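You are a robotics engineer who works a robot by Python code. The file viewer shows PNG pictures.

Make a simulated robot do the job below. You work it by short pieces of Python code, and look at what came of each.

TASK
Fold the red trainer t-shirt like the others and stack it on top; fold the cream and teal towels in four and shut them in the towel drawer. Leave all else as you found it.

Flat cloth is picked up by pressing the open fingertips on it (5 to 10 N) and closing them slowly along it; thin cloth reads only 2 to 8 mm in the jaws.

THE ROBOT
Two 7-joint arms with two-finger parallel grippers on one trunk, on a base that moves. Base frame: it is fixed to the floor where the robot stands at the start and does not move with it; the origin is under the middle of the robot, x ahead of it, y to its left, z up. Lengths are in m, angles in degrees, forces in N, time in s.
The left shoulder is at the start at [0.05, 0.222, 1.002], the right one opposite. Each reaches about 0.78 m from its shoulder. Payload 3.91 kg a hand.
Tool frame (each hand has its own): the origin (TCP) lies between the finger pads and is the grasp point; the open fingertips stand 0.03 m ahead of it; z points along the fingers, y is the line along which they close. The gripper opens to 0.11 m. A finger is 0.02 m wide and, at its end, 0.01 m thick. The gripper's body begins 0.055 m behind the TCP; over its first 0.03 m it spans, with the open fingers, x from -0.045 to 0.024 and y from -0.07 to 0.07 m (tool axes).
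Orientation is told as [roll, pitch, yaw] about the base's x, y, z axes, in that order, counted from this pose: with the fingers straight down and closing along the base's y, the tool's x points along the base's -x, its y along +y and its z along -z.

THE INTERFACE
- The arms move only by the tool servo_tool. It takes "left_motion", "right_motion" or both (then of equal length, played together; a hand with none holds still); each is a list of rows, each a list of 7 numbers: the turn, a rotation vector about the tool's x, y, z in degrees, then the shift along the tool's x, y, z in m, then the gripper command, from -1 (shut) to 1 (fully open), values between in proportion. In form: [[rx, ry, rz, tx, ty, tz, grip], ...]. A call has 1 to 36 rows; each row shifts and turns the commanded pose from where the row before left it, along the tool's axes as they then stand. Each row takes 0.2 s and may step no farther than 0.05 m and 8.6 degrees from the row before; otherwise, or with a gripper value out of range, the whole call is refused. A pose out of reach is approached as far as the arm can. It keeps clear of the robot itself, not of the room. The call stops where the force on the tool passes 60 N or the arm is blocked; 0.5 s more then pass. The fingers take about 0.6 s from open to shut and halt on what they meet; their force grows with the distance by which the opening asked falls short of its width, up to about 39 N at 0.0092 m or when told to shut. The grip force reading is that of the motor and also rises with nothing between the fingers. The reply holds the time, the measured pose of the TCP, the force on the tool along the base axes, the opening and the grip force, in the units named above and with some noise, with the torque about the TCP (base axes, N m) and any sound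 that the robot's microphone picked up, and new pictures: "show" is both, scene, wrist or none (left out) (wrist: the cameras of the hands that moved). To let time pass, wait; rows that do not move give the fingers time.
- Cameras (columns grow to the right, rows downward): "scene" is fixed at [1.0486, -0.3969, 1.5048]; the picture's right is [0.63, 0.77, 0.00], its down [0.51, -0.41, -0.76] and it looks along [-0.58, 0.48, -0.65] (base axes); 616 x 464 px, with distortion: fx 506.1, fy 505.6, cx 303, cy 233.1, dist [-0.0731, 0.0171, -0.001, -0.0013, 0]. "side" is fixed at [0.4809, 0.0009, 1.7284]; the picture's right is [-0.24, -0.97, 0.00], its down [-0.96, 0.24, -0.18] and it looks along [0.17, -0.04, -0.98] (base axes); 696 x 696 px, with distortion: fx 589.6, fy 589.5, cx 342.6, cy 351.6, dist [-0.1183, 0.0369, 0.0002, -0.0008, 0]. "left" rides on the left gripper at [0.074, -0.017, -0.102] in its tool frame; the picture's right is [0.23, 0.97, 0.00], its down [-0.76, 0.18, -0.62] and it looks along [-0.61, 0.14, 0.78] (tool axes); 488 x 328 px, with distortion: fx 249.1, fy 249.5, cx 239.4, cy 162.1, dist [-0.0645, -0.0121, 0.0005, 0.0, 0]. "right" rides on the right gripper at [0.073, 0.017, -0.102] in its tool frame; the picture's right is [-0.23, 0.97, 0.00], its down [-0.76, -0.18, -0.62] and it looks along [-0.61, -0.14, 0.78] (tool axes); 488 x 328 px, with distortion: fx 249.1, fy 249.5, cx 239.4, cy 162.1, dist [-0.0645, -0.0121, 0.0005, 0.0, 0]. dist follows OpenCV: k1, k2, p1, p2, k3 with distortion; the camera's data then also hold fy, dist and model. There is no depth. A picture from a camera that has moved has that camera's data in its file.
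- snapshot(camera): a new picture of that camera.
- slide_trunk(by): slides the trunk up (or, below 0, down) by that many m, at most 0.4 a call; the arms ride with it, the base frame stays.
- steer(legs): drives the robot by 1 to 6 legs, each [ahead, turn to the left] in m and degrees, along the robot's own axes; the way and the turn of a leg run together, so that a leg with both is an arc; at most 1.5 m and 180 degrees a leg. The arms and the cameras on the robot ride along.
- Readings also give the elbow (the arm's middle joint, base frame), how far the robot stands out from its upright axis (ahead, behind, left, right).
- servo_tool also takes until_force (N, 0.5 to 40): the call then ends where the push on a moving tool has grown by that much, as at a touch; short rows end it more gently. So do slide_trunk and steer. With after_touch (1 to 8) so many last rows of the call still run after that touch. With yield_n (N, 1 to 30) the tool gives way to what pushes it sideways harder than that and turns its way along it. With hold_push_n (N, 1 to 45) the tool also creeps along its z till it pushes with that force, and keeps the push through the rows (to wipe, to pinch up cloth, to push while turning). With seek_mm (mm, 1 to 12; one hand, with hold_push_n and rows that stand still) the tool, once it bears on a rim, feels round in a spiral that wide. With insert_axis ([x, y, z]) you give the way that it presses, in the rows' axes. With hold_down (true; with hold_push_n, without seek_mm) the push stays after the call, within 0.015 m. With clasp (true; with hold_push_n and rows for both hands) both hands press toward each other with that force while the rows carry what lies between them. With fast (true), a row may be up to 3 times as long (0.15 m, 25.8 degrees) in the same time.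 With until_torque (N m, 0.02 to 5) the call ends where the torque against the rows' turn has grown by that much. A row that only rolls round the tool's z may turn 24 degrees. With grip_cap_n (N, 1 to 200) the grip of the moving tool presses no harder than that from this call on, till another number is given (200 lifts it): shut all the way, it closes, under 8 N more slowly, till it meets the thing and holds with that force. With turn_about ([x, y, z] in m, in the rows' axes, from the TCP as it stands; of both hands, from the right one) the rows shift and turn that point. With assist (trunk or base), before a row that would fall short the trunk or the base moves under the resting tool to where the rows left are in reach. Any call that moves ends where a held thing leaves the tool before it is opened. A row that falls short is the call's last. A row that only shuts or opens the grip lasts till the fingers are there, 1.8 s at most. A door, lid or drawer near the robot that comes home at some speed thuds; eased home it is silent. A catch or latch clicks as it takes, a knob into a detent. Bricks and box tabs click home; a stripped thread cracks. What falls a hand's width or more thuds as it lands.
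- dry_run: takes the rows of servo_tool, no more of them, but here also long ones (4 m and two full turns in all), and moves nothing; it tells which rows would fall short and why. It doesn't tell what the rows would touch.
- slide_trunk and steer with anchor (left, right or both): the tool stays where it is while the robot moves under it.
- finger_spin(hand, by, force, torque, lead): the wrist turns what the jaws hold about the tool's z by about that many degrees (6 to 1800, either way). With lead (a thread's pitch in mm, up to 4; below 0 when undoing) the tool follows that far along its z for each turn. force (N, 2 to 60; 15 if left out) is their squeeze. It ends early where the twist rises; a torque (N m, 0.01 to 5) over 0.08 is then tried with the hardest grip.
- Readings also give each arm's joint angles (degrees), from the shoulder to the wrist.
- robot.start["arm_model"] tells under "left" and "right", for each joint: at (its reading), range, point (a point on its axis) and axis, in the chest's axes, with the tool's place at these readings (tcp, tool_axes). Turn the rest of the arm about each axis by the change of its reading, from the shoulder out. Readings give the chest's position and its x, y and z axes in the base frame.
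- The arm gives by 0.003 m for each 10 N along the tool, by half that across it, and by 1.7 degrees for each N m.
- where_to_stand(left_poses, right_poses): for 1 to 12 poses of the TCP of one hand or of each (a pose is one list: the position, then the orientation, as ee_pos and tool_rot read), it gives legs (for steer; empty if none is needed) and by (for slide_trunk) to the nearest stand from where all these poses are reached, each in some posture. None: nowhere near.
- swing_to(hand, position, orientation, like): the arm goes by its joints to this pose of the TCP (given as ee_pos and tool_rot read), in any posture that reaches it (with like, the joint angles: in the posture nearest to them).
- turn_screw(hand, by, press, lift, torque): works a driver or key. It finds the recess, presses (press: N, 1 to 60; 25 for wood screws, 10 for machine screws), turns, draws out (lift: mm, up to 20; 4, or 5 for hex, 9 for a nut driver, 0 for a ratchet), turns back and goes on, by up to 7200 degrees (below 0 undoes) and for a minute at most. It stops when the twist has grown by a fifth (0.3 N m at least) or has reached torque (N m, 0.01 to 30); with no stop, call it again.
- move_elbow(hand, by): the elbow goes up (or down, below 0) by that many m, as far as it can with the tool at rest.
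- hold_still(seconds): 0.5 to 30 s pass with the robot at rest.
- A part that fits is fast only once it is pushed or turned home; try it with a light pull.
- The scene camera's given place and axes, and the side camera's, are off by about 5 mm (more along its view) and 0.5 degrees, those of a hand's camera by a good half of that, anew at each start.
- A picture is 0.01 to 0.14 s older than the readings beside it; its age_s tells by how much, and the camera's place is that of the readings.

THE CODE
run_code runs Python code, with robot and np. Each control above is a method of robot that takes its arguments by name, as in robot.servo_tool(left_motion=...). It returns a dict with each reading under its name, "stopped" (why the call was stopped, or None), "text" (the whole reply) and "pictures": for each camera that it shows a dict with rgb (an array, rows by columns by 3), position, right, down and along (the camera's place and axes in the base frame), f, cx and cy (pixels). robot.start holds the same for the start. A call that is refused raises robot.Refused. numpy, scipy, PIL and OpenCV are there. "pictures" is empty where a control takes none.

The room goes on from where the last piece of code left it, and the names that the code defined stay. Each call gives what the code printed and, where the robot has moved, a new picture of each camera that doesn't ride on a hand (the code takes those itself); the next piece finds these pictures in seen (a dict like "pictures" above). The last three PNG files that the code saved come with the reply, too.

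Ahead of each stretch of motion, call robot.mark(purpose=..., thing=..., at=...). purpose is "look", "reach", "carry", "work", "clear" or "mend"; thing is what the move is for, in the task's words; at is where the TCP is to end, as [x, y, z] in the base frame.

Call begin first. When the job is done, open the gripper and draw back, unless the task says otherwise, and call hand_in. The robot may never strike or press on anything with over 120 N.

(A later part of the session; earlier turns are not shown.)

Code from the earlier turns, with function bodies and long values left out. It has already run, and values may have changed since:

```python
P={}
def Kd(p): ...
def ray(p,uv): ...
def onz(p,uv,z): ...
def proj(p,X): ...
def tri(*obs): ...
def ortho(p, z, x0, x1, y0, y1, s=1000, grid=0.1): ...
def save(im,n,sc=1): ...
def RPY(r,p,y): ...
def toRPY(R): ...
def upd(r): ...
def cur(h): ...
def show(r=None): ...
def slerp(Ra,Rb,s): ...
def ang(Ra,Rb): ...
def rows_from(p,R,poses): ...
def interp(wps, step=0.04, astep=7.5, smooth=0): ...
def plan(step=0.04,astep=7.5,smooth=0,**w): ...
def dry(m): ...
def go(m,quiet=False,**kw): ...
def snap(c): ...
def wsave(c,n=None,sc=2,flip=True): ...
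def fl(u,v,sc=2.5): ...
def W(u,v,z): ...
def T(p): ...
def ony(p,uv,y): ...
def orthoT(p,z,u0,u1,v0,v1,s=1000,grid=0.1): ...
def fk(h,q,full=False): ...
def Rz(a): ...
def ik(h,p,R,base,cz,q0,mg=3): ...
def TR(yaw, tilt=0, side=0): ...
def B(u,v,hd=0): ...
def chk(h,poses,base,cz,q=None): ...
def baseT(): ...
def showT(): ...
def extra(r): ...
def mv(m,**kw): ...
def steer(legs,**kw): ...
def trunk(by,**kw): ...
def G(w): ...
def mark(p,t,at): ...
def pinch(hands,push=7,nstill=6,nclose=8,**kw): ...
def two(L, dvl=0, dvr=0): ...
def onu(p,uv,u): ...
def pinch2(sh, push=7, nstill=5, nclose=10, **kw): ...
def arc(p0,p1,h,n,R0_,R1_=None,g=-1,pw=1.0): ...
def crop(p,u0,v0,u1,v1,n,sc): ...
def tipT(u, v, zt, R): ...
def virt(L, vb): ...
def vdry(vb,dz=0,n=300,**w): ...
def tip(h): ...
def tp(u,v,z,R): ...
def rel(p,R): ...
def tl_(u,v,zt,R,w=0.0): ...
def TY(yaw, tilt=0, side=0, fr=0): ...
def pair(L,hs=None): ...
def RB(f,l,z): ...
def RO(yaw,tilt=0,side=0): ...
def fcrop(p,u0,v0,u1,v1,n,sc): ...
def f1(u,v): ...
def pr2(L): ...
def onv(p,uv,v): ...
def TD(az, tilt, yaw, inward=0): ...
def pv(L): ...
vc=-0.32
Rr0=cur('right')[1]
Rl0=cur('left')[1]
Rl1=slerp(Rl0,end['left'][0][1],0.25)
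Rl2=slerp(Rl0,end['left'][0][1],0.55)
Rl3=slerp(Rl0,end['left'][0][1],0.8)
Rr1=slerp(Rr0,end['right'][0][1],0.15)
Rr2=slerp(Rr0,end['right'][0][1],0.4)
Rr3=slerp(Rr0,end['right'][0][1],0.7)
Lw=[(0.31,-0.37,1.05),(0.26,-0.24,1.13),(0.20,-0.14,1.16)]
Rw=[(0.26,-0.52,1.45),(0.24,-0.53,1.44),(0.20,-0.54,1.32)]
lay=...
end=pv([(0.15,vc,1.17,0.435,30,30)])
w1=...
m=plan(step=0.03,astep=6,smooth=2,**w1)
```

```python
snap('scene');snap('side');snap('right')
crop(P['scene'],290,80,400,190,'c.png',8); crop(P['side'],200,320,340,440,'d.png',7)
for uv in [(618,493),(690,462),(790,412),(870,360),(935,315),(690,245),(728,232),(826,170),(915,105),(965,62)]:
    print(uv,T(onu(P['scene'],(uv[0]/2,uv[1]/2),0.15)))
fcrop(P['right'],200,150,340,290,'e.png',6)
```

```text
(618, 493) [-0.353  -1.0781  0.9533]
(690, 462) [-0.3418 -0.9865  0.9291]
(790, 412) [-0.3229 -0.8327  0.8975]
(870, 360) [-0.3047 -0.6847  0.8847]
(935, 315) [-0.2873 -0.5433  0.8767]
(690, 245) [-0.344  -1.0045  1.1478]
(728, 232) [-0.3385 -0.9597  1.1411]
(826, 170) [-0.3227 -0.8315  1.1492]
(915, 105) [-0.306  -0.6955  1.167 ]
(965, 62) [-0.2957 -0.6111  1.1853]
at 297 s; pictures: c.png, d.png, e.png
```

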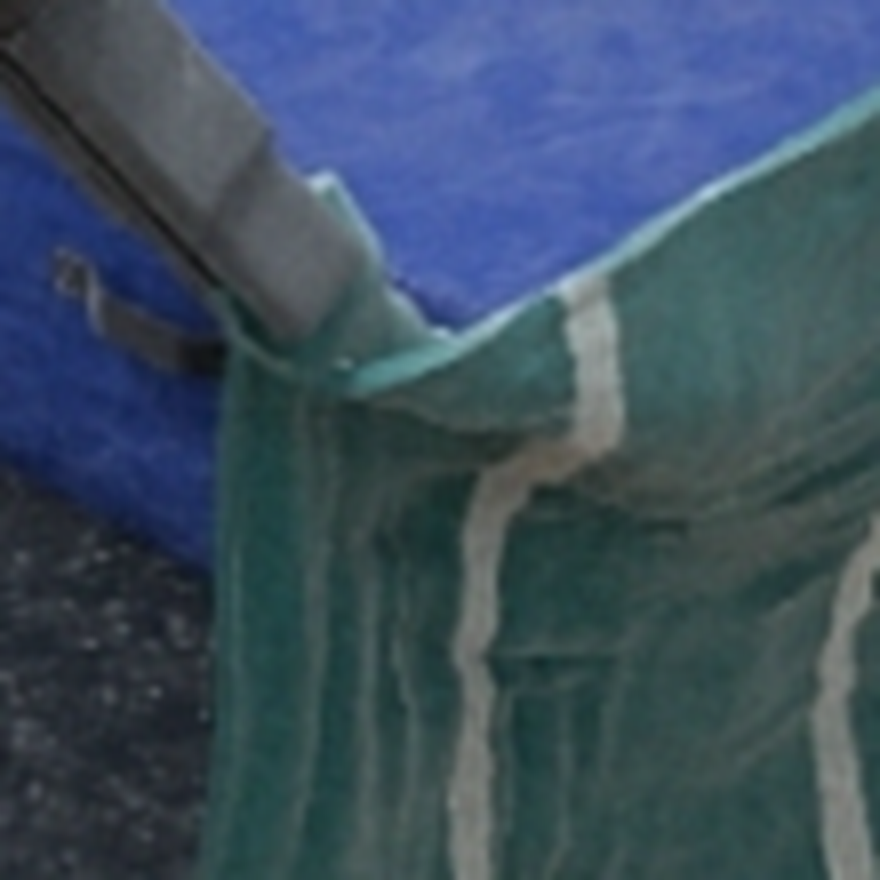

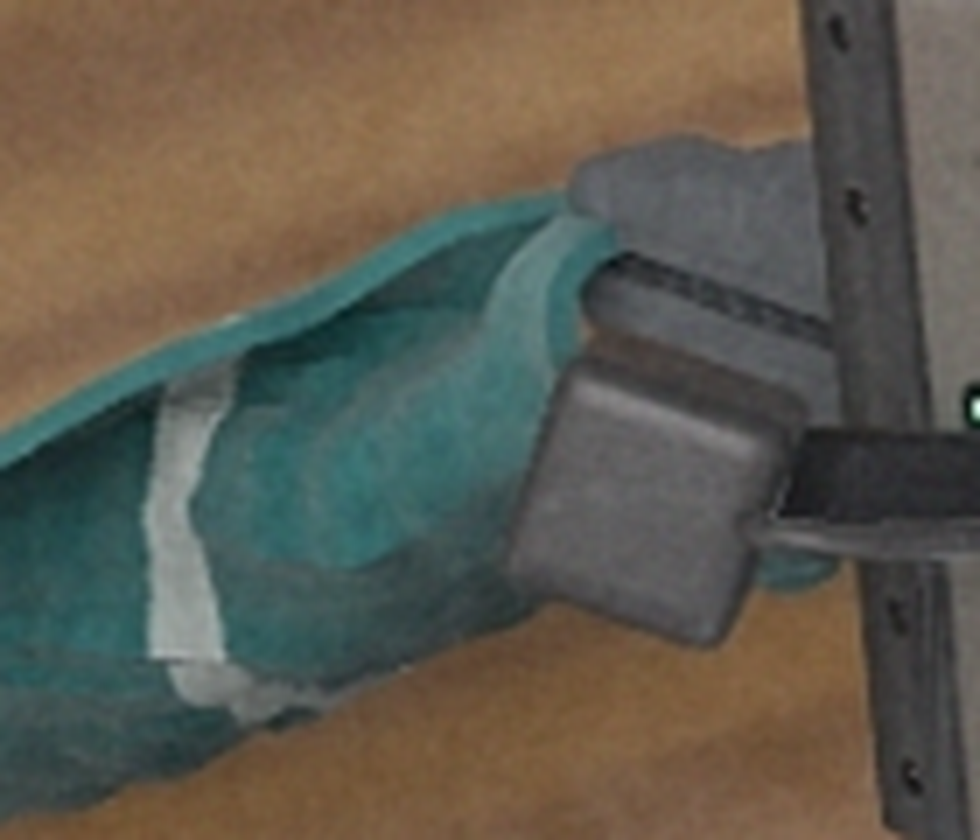

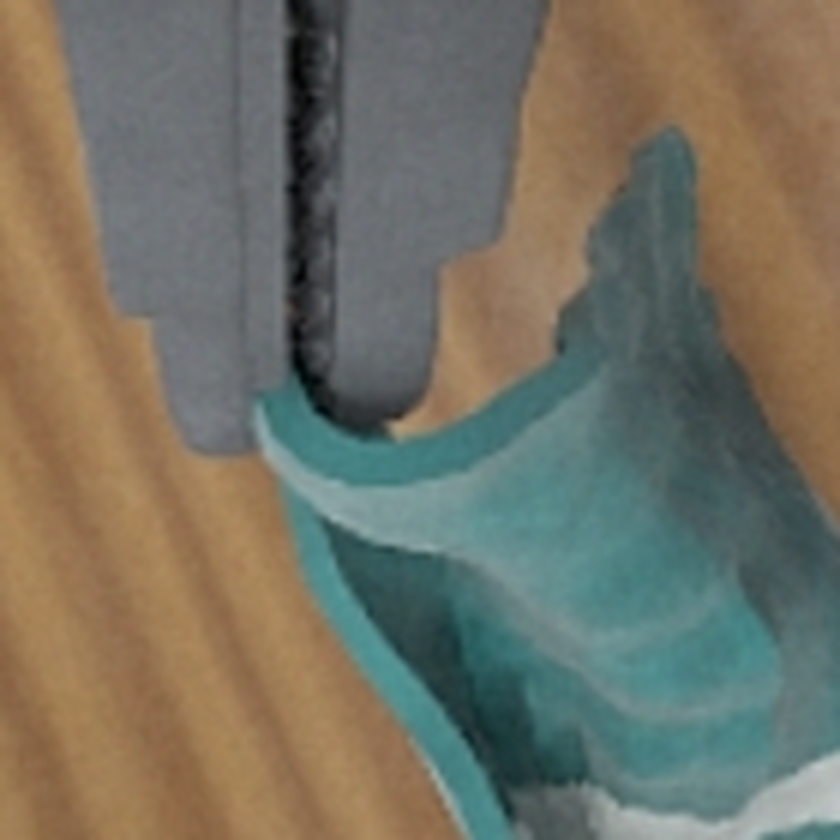

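```python
def pv(L):
    # (u, vc, z, sep, tilt, inward, yawR[, g]) two hands side by side along v
    l=[];r=[]
    for x in L:
        u,vc_,z,sep,tl,inw,yr=x[:7]
        A=TR(90,tl,-inw);Bq=TR(yr,tl,inw)
        l.append((tp(u,vc_+sep/2,z,A),A,*x[7:])); r.append((tp(u,vc_-sep/2,z,Bq),Bq,*x[7:]))
    return dict(left=l,right=r)
for yr in (90,70,50):
    L=[(0.15,vc,1.15,0.44,25,25,-30),(0.16,vc,1.125,0.45,20,20,30),(0.18,vc,1.10,0.455,20,15,yr),(0.23,vc,1.06,0.455,20,15,yr),(0.30,vc,0.99,0.455,20,15,yr),(0.37,vc,0.91,0.455,20,10,yr),(0.28,vc,0.93,0.455,25,10,yr),(0.16,vc,0.85,0.455,35,5,yr)]
    m=plan(step=0.1,astep=25,**pv(L)); print(yr,len(m['left_motion'])); dry(m)
```

```text
90 16
right hand would fall short: row 9, 10, 11, 12, 13, 14, 15 (row 9: joint 7 at its end (1 is at the shoulder); short by 0.007 m and 14.0 degrees; another posture of the arm reaches the last pose; with assist the robot looks for a place from which the rows are in reach)
70 15
right hand would fall short: row 9, 10, 11, 12, 13 (row 9: joint 7 at its end (1 is at the shoulder); short by 0.008 m and 0.0 degrees; another posture of the arm reaches the last pose; with assist the robot looks for a place from which the rows are in reach)
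50 14
every row is in reach
at 297 s; pictures: scene, side
```

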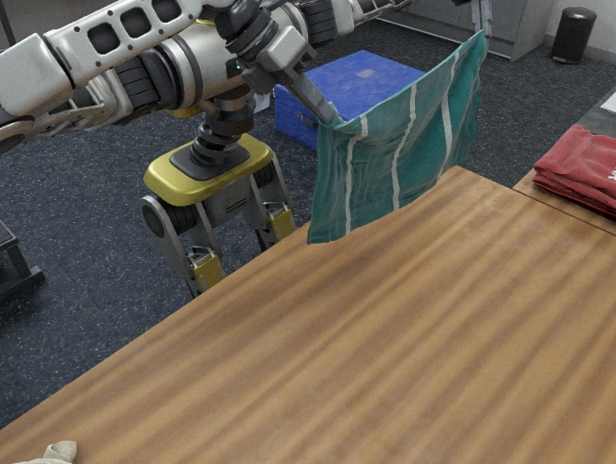

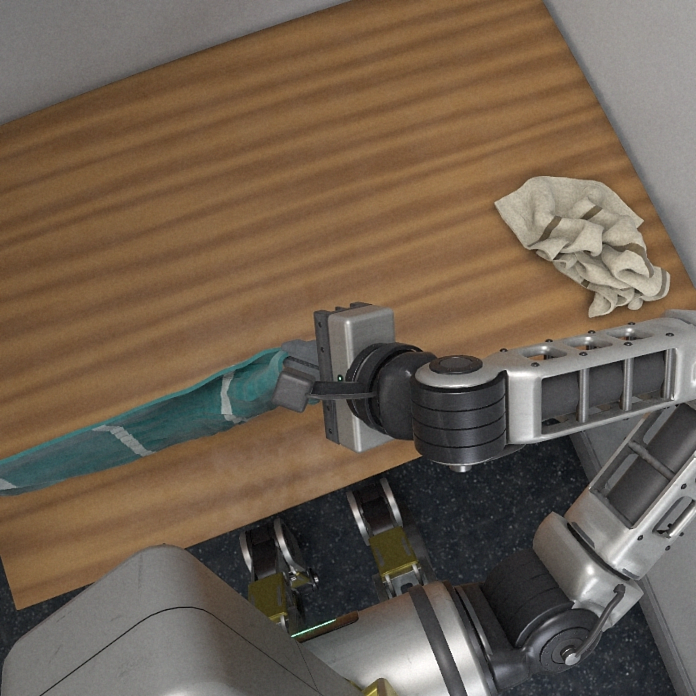

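```python
L=[(0.145,vc,1.155,0.44,26,26,-40),(0.145,vc,1.135,0.447,22,22,10),(0.16,vc,1.105,0.455,20,17,50),(0.22,vc,1.06,0.458,20,15,50),(0.29,vc,0.995,0.458,20,15,50),(0.355,vc,0.915,0.458,20,10,50)]
w=pv(L); m=plan(step=0.025,astep=8.3,smooth=1,**w); print(len(m['left_motion']))
mark('work','teal towel',w['left'][-1][0])
r=mv(m)
snap('scene');snap('side');snap('right'); save(P['scene']['rgb'],'scene.png',2); wsave('right'); save(orthoT(P['side'],0.825,0,0.5,-0.7,0.05,s=1300),'o.png')
```

```text
32
t 304.5 stopped: None | left joints allow a turn about the tool's z of: [100.0, -240.0] | right joints allow a turn about the tool's z of: [350.0, 0.0] | stops so far: 1
baseT [-0.2108 -0.447   0.1005] cz 1.1542 stands [0.6, 0.29, 0.53, 0.42]
  left T [ 0.3458 -0.0856  0.9435] F [-1.8, -1.9, -0.1] w 0.0027 gf 39.1 q [89.3, 59.7, -95.7, 78.7, -86.5, 61.6, -70.0] elT [0.0033 0.0187 1.15  ]
  right T [ 0.345  -0.5543  0.9433] F [0.0, 1.0, 0.6] w 0.0025 gf 38.7 q [89.7, 31.1, -96.2, 86.5, -102.1, 64.5, -169.3] elT [ 0.1001 -0.8092  1.151 ]
at 305 s; pictures: scene, side, scene.png, right.png, o.png
```

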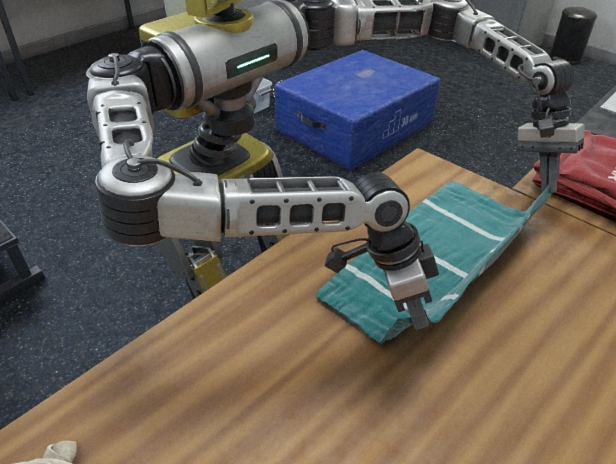

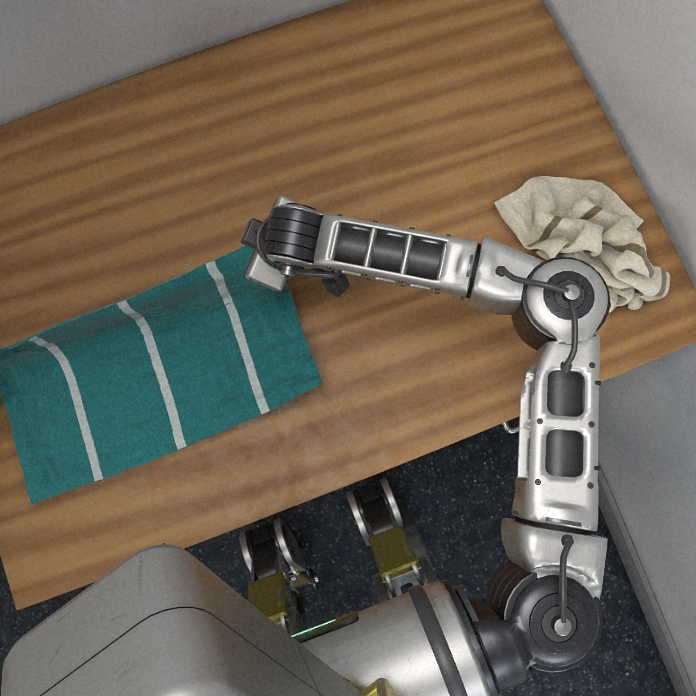

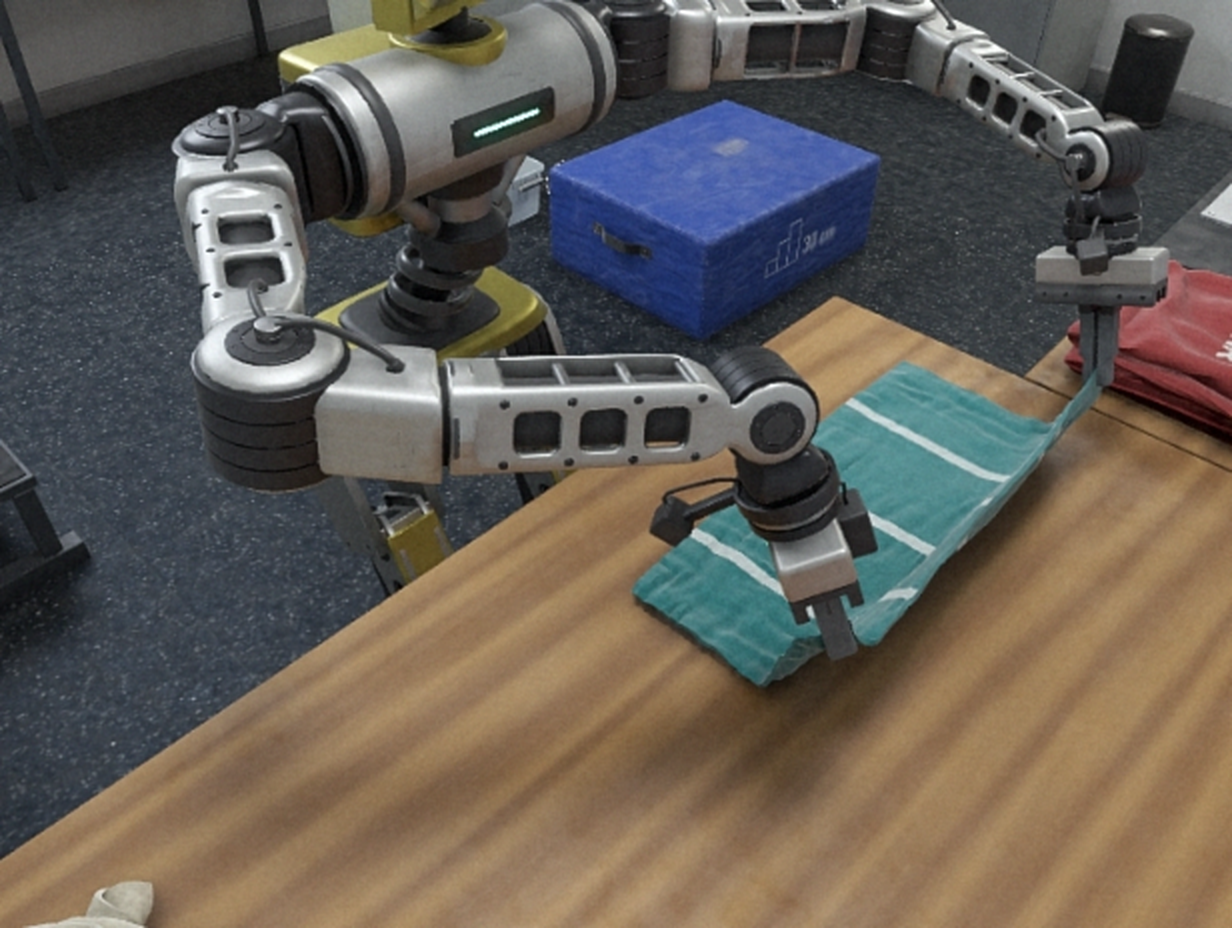

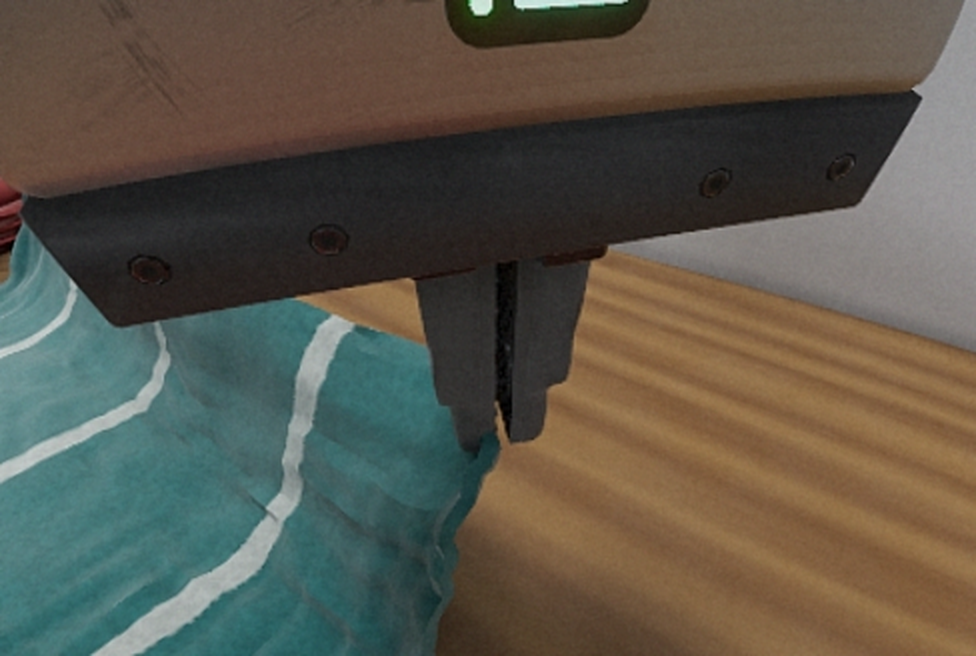

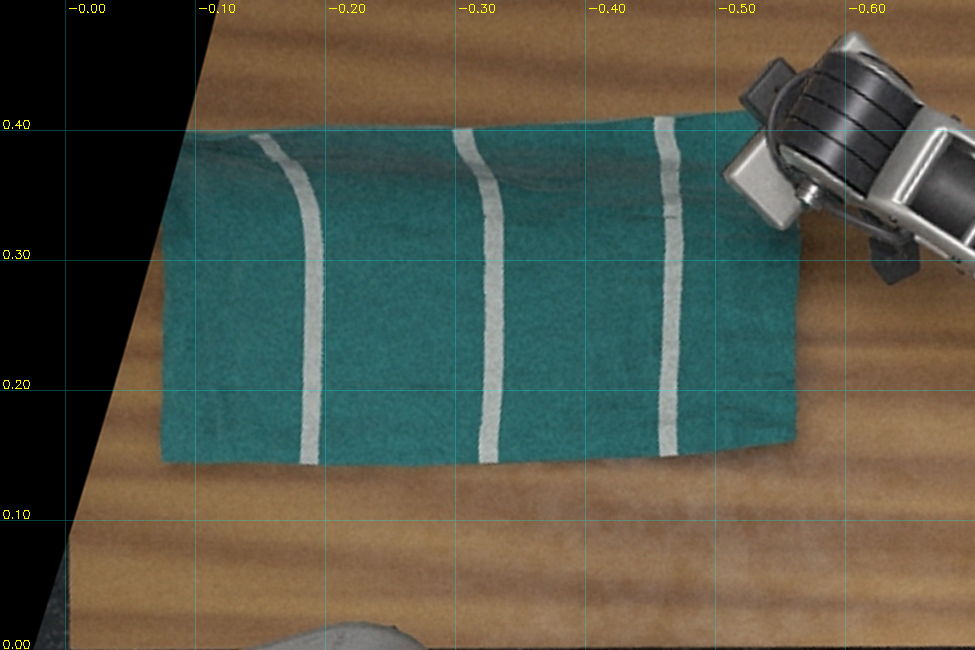

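```python
vc=-0.320
L=[(0.335,vc,0.935,0.458,22,10,50),(0.29,vc,0.945,0.458,25,10,52),(0.24,vc,0.925,0.458,30,8,58),(0.195,vc,0.885,0.458,36,6,66),(0.163,vc,0.843,0.458,40,5,74)]
w=pv(L); m=plan(step=0.02,astep=8,smooth=1,**w); print(len(m['left_motion']))
r=dry(m)
if 'every row is in reach' in r['text']:
    mark('work','teal towel',w['left'][-1][0])
    r=mv(m)
    snap('scene');snap('side');snap('right');snap('left'); wsave('left'); wsave('right'); save(orthoT(P['side'],0.828,0,0.5,-0.7,0.05,s=1300),'o.png')
```

```text
15
every row is in reach
t 309.4 stopped: None | left joints allow a turn about the tool's z of: [150.0, -200.0] | right joints allow a turn about the tool's z of: [320.0, -70.0] | stops so far: 1
baseT [-0.2108 -0.447   0.1005] cz 1.1542 stands [0.39, 0.29, 0.58, 0.45]
  left T [ 0.1442 -0.0891  0.8664] F [-2.7, -3.8, -0.1] w 0.0027 gf 39.7 q [75.0, 97.1, -111.0, 131.0, -154.2, 33.8, -20.4] elT [-0.1838  0.0699  1.152 ]
  right T [ 0.1434 -0.5512  0.8668] F [1.1, 1.4, -0.3] w 0.0025 gf 39.4 q [80.8, 35.4, -118.0, 135.7, -159.8, 83.8, -137.3] elT [ 0.0833 -0.8313  1.104 ]
at 309 s; pictures: scene, side, left.png, right.png, o.png
```

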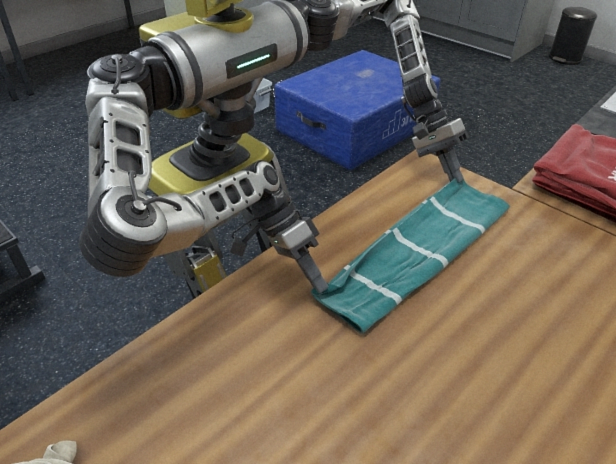

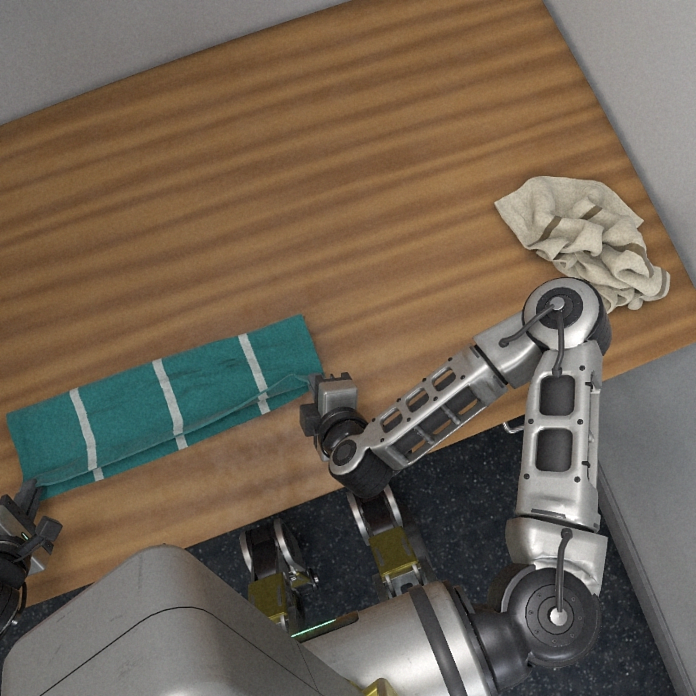

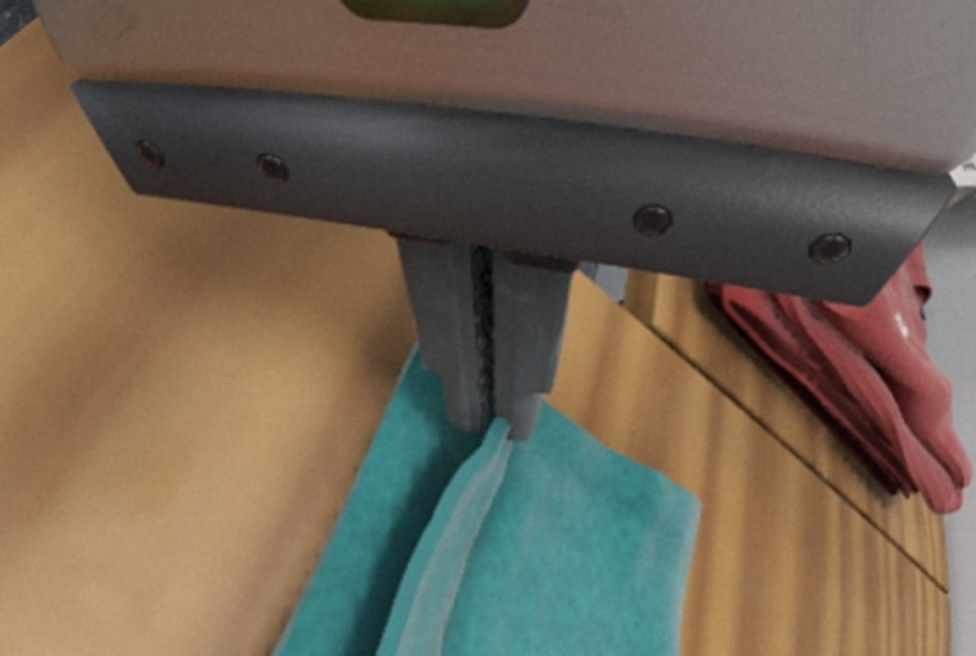

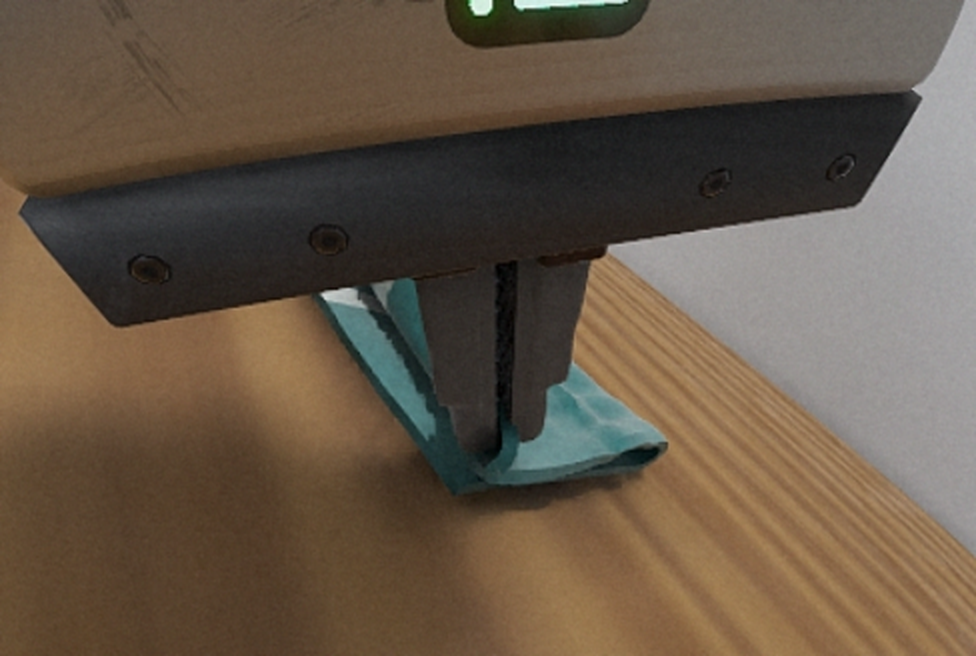

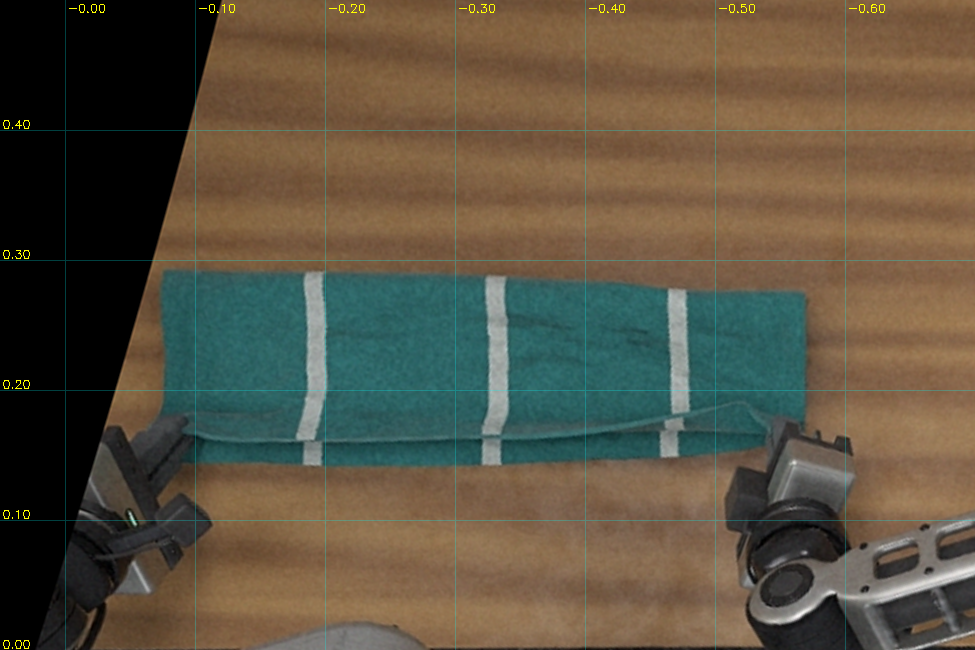

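```python
crop(P['scene'],295,240,415,345,'c.png',8); crop(P['side'],230,300,350,430,'d.png',7); fcrop(P['right'],150,130,350,270,'e.png',5)
print(T(tip('left')),T(tip('right')))
```

```text
[ 0.1635 -0.0911  0.8435] [ 0.1626 -0.5491  0.8439]
at 309 s; pictures: c.png, d.png, e.png
```

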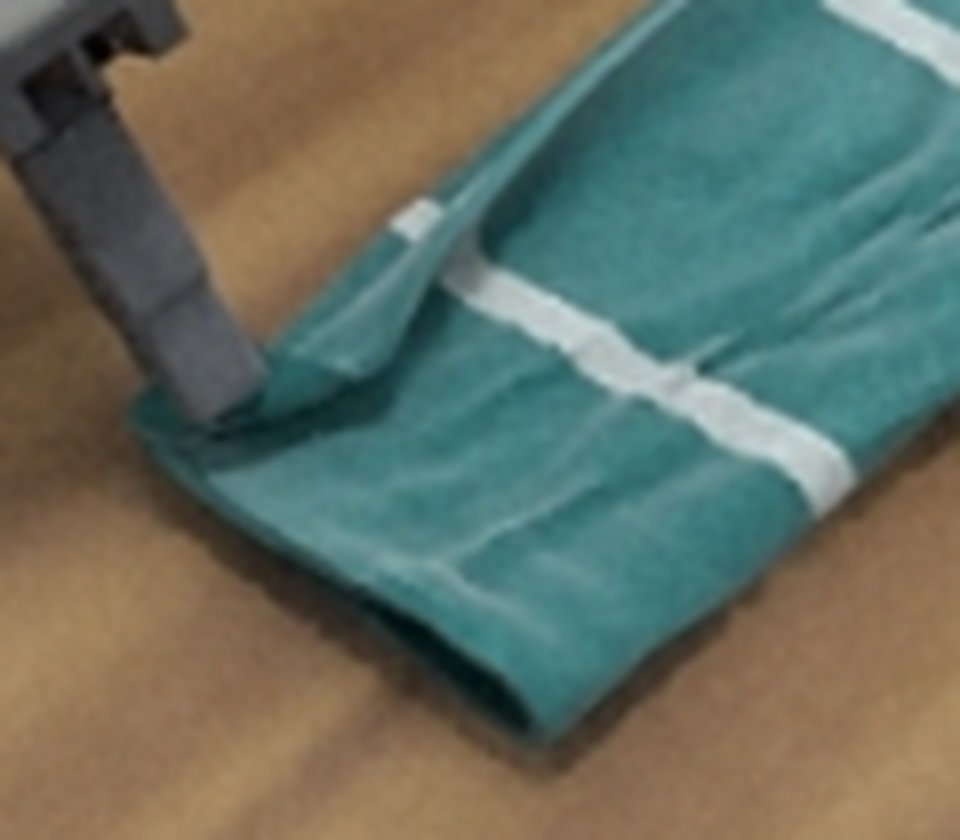

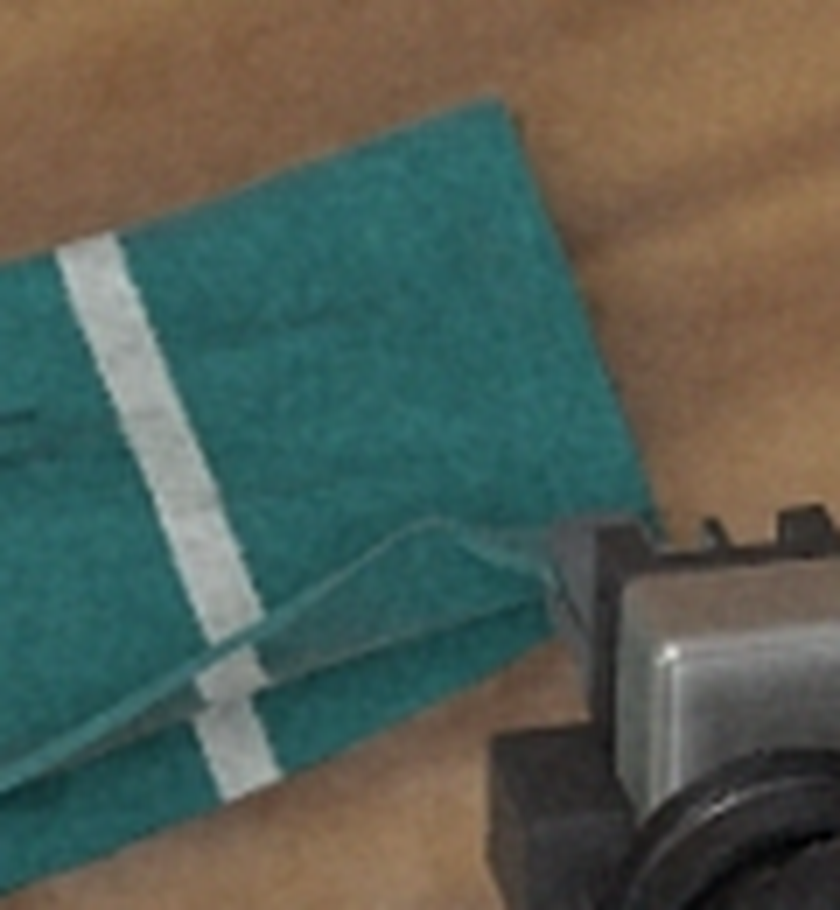

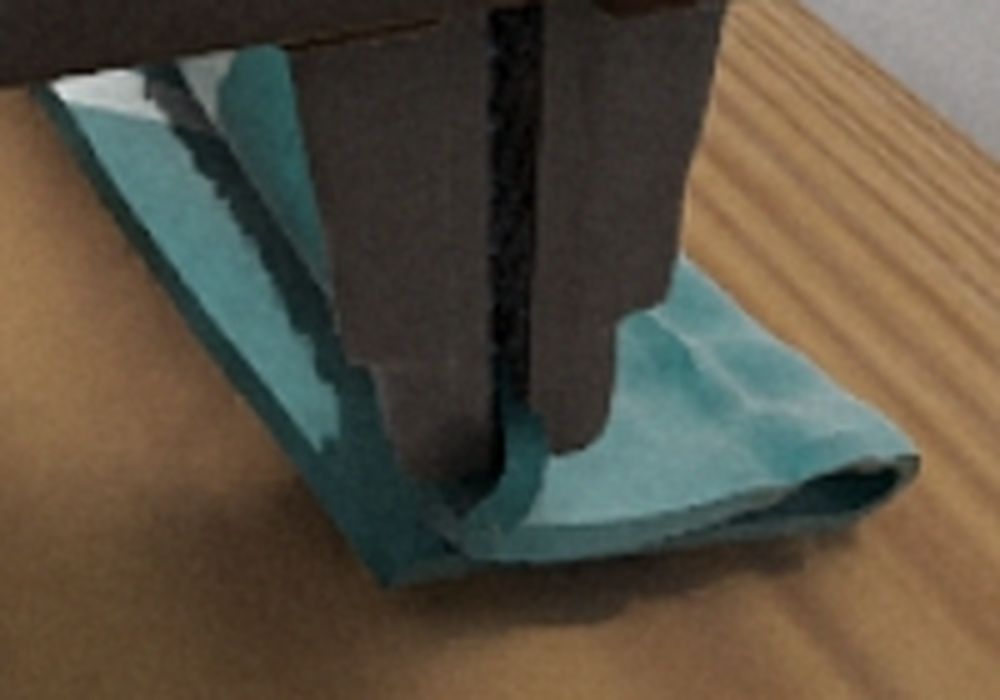

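```python
Xc,e=tri((P['scene'],(295+365/8,240+378/8)),(P['side'],(230+430/7,300+520/7))); print(T(Xc),e, np.linalg.norm(Xc-tip('right')))
for yr,tl,inw in [(150,35,25),(135,35,25),(120,35,25),(135,40,5),(150,45,35),(120,20,25)]:
    Ra=TR(70,30,10); Rb=TR(62,25,12); Rc=TR(90,28,15); Rd=TR((yr+90)/2,tl,inw); Re=TR(yr,tl,inw)
    w=[(tp(0.21,-0.549,0.89,Ra),Ra),(tp(0.285,-0.549,0.925,Rb),Rb),(tp(0.24,-0.55,0.89,Rc),Rc),(tp(0.21,-0.552,0.865,Rd),Rd),(tp(0.19,-0.555,0.843,Re),Re)]
    r=robot.dry_run(**plan(step=0.1,astep=20,right=w)); print(yr,tl,inw,r['text'][:130])
```

```text
[ 0.1857 -0.5236  0.8469] [0.0017, 0.0017] 0.03453841001807734
150 35 25 right hand would fall short: row 7, 8 (row 7: joint 5, 7 at its end (1 is at the shoulder); short by 0.006 m and 7.0 degrees; anot
135 35 25 right hand would fall short: row 8 (row 8: joint 5, 7 at its end (1 is at the shoulder); short by 0.013 m and 9.0 degrees; another
120 35 25 right hand would fall short: row 6 (row 6: joint 5, 7 at its end (1 is at the shoulder); short by 0.003 m and 2.0 degrees; another
135 40 5 every row is in reach
150 45 35 right hand would fall short: row 6, 7, 8 (row 6: joint 5, 7 at its end (1 is at the shoulder); short by 0.016 m and 9.0 degrees; a
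120 20 25 every row is in reach
at 309 s; pictures: scene, side
```

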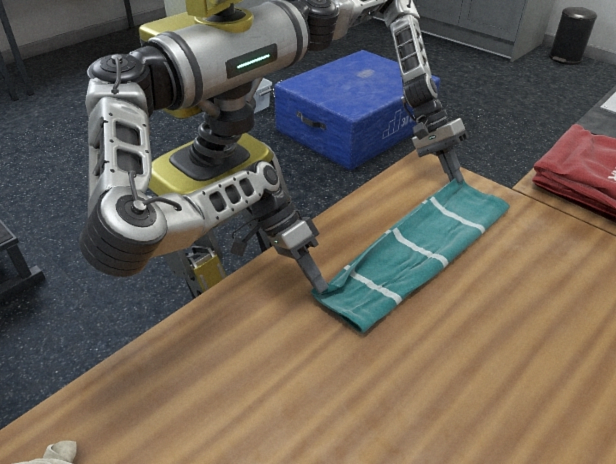

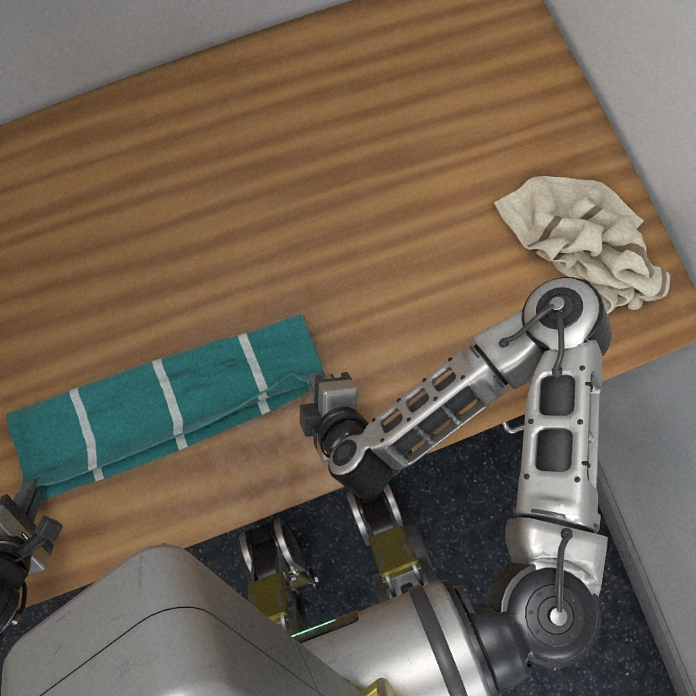

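```python
for yr,tl,inw in [(140,25,10),(132,25,10),(132,32,5),(125,22,15),(135,40,5)]:
    Ra=TR(70,30,8); Rb=TR(62,25,10); Rc=TR(90,25,10); Rd=TR((yr+90)/2,tl,inw); Re=TR(yr,tl,inw)
    w=[(tp(0.22,-0.545,0.895,Ra),Ra),(tp(0.30,-0.542,0.92,Rb),Rb),(tp(0.25,-0.547,0.895,Rc),Rc),(tp(0.215,-0.551,0.87,Rd),Rd),(tp(0.192,-0.553,0.843,Re),Re)]
    m=plan(step=0.025,astep=8,smooth=1,right=w)
    r=robot.dry_run(**m); print(yr,tl,inw,r['text'][:130])
    if 'every row is in reach' in r['text']: break
mark('mend','teal towel',w[-1][0])
r=mv(m)
snap('scene');snap('side');snap('right'); crop(P['scene'],295,240,415,345,'c.png',8); wsave('right'); save(orthoT(P['side'],0.828,0,0.5,-0.7,0.05,s=1300),'o.png')
```

```text
140 25 10 right hand would fall short: row 18, 19, 20 (row 18: joint 3, 7 at its end (1 is at the shoulder); short by 0.003 m and 3.0 degree
132 25 10 right hand would fall short: row 17, 18 (row 17: joint 3, 7 at its end (1 is at the shoulder); short by 0.005 m and 4.0 degrees; a
132 32 5 every row is in reach
t 313.8 stopped: None | right joints allow a turn about the tool's z of: [360.0, 0.0] | stops so far: 1
baseT [-0.2108 -0.447   0.1005] cz 1.1537 stands [0.42, 0.29, 0.58, 0.35]
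  left T [ 0.1442 -0.089   0.8663] F [-1.6, -3.8, 0.9] w 0.0027 gf 39.2 q [75.0, 97.2, -111.0, 131.1, -154.1, 33.8, -20.4] elT [-0.1838  0.0699  1.152 ]
  right T [ 0.1761 -0.5552  0.8683] F [0.2, 1.9, 0.4] w 0.0025 gf 39.0 q [114.7, 14.9, -146.3, 128.8, -144.0, 51.7, -172.5] elT [ 0.1058 -0.7384  1.26  ]
at 314 s; pictures: scene, side, c.png, right.png, o.png
```

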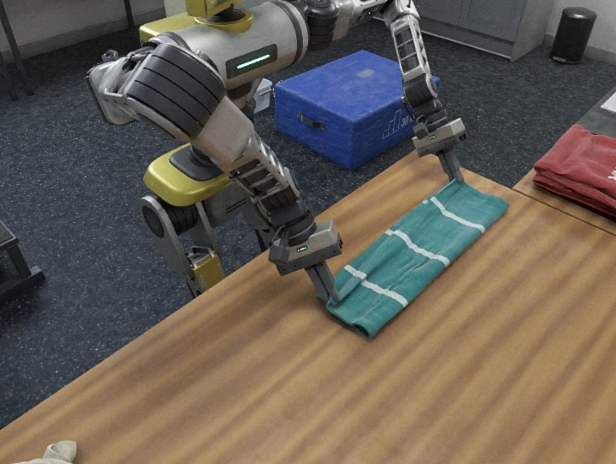

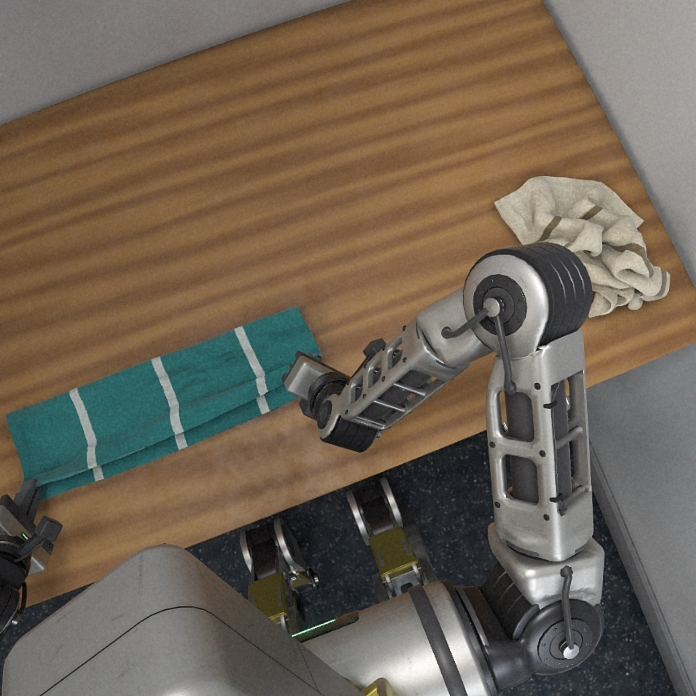

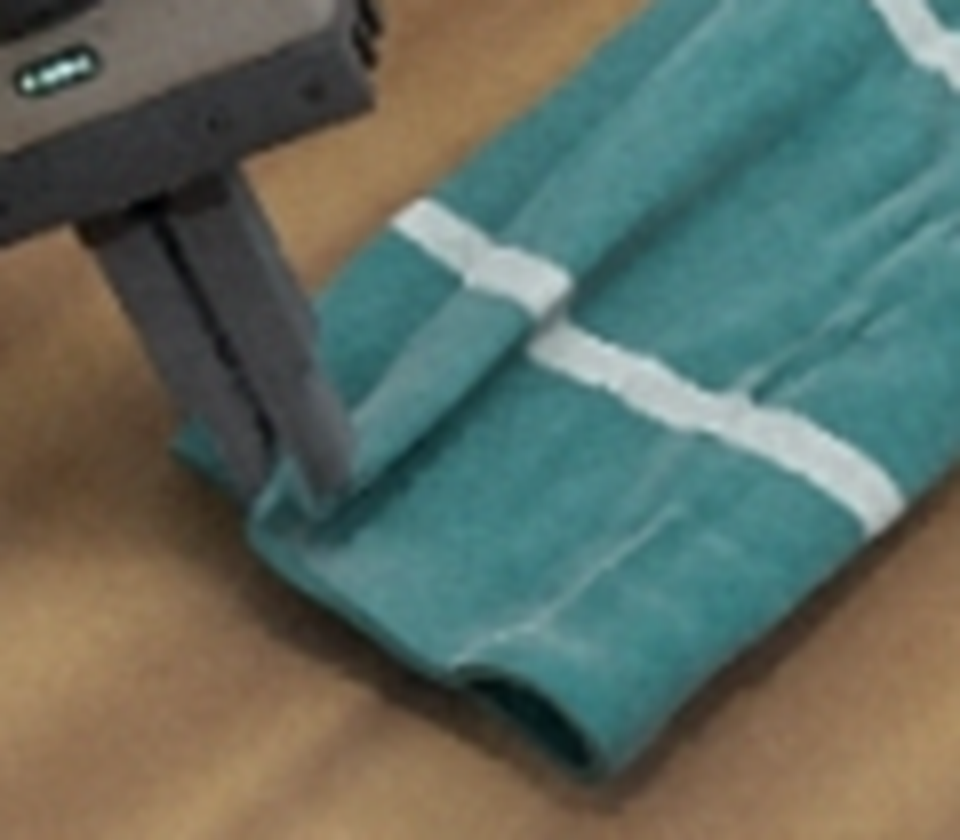

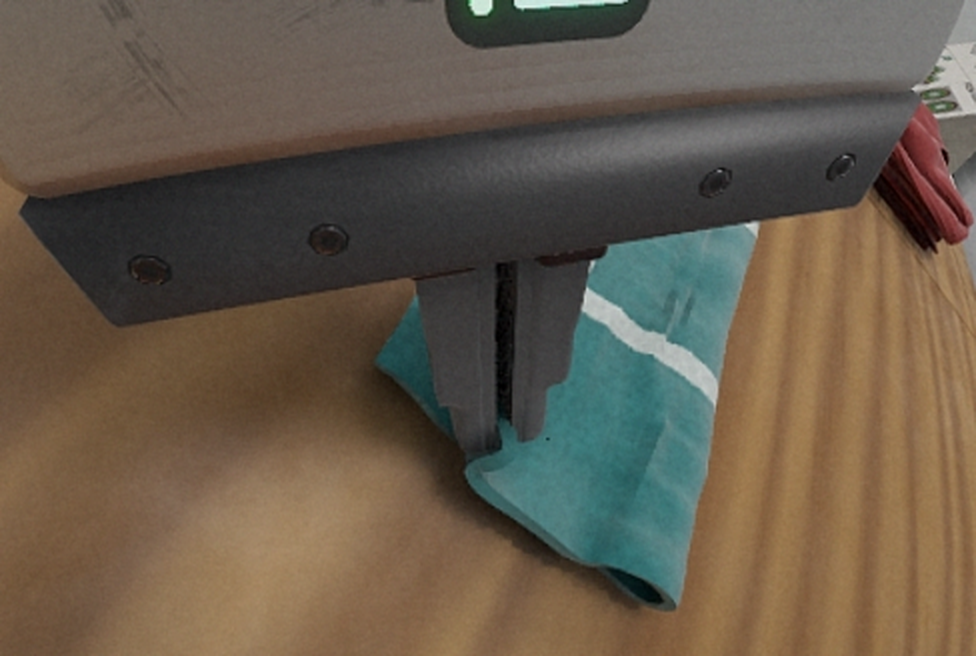

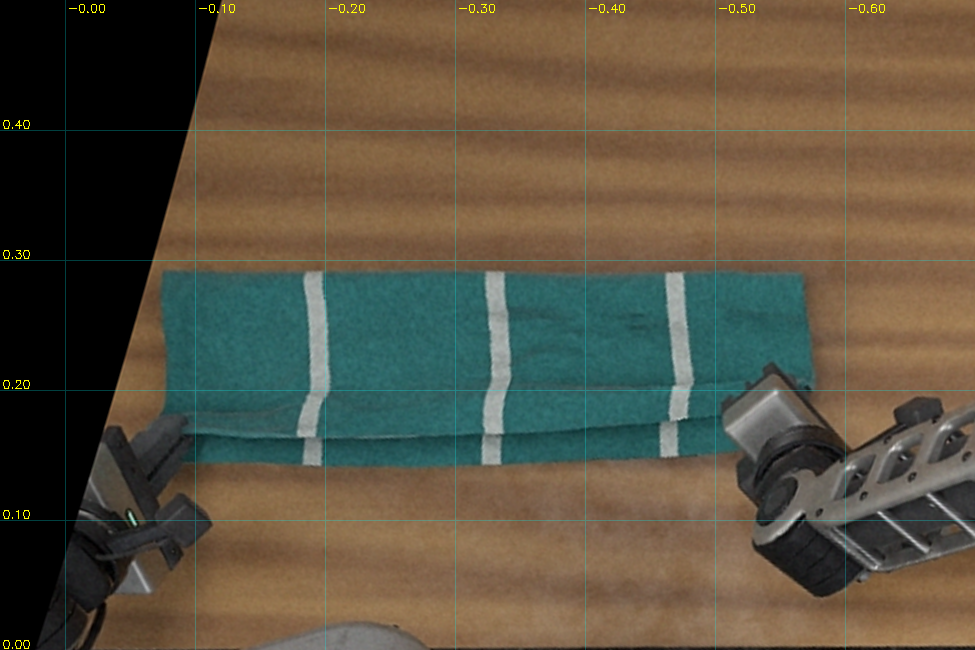

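```python
Rl=cur('left')[1]; Rr=TR(125,34,5)
w=dict(left=[(tp(0.155,-0.091,0.843,Rl),Rl,-1),(tp(0.148,-0.091,0.842,Rl),Rl,-1)],right=[(tp(0.18,-0.551,0.843,Rr),Rr,-1),(tp(0.172,-0.549,0.843,Rr),Rr,-1)])
mark('work','teal towel',w['left'][-1][0])
r=mv(plan(step=0.012,**w))
g=G(0.022)
w=dict(left=[(tp(0.148,-0.091,0.849,Rl),Rl,g),(tp(0.146,-0.091,0.850,Rl),Rl,g),(tp(0.125,-0.085,0.86,Rl),Rl,g),(tp(0.10,-0.08,0.89,Rl),Rl,g)],
       right=[(tp(0.172,-0.549,0.848,Rr),Rr,g),(tp(0.17,-0.549,0.850,Rr),Rr,g),(tp(0.15,-0.558,0.86,Rr),Rr,g),(tp(0.13,-0.59,0.89,TR(110,34,5)),TR(110,34,5),g)])
mark('clear','teal towel',w['left'][-1][0])
r=mv(plan(step=0.02,**w))
snap('scene');snap('side');snap('right'); crop(P['scene'],290,160,530,345,'c.png',5); wsave('right'); save(orthoT(P['side'],0.828,0,0.5,-0.7,0.05,s=1300),'o.png')
```

```text
t 314.9 stopped: None | left joints allow a turn about the tool's z of: [160.0, -210.0] | right joints allow a turn about the tool's z of: [360.0, -10.0] | stops so far: 1
baseT [-0.2108 -0.447   0.1005] cz 1.1537 stands [0.4, 0.29, 0.58, 0.36]
  left T [ 0.1288 -0.089   0.8649] F [-2.7, -2.7, -0.5] w 0.0027 gf 39.4 q [74.1, 99.7, -112.1, 133.1, -157.2, 33.2, -19.1] elT [-0.1971  0.0685  1.155 ]
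  right T [ 0.1557 -0.5514  0.8679] F [0.7, 1.7, 0.9] w 0.0025 gf 38.4 q [111.3, 16.0, -143.6, 132.6, -146.8, 59.8, -163.6] elT [ 0.1113 -0.7431  1.244 ]
t 316.6 stopped: None | right hand out of reach, approached as far as the arm can: row 6 (row 6: joint 4 at its end (1 is at the shoulder); short by 0.005 m and 1.0 degrees) | left joints allow a turn about the tool's z of: [160.0, -250.0] | right joints allow a turn about the tool's z of: [360.0, -20.0] | stops so far: 1
baseT [-0.2108 -0.447   0.1005] cz 1.1533 stands [0.37, 0.29, 0.57, 0.4]
  left T [ 0.0889 -0.0792  0.9027] F [-2.5, -2.0, 1.3] w 0.0217 gf 0.0 q [72.5, 113.4, -106.6, 141.1, -145.4, 31.5, -32.9] elT [-0.2616  0.0523  1.178 ]
  right T [ 0.1225 -0.5785  0.9015] F [0.7, 1.0, 0.5] w 0.0215 gf 0.0 q [116.4, 24.0, -143.5, 144.0, -146.9, 64.3, -157.2] elT [ 0.0903 -0.7828  1.262 ]
at 317 s; pictures: scene, side, c.png, right.png, o.png
```

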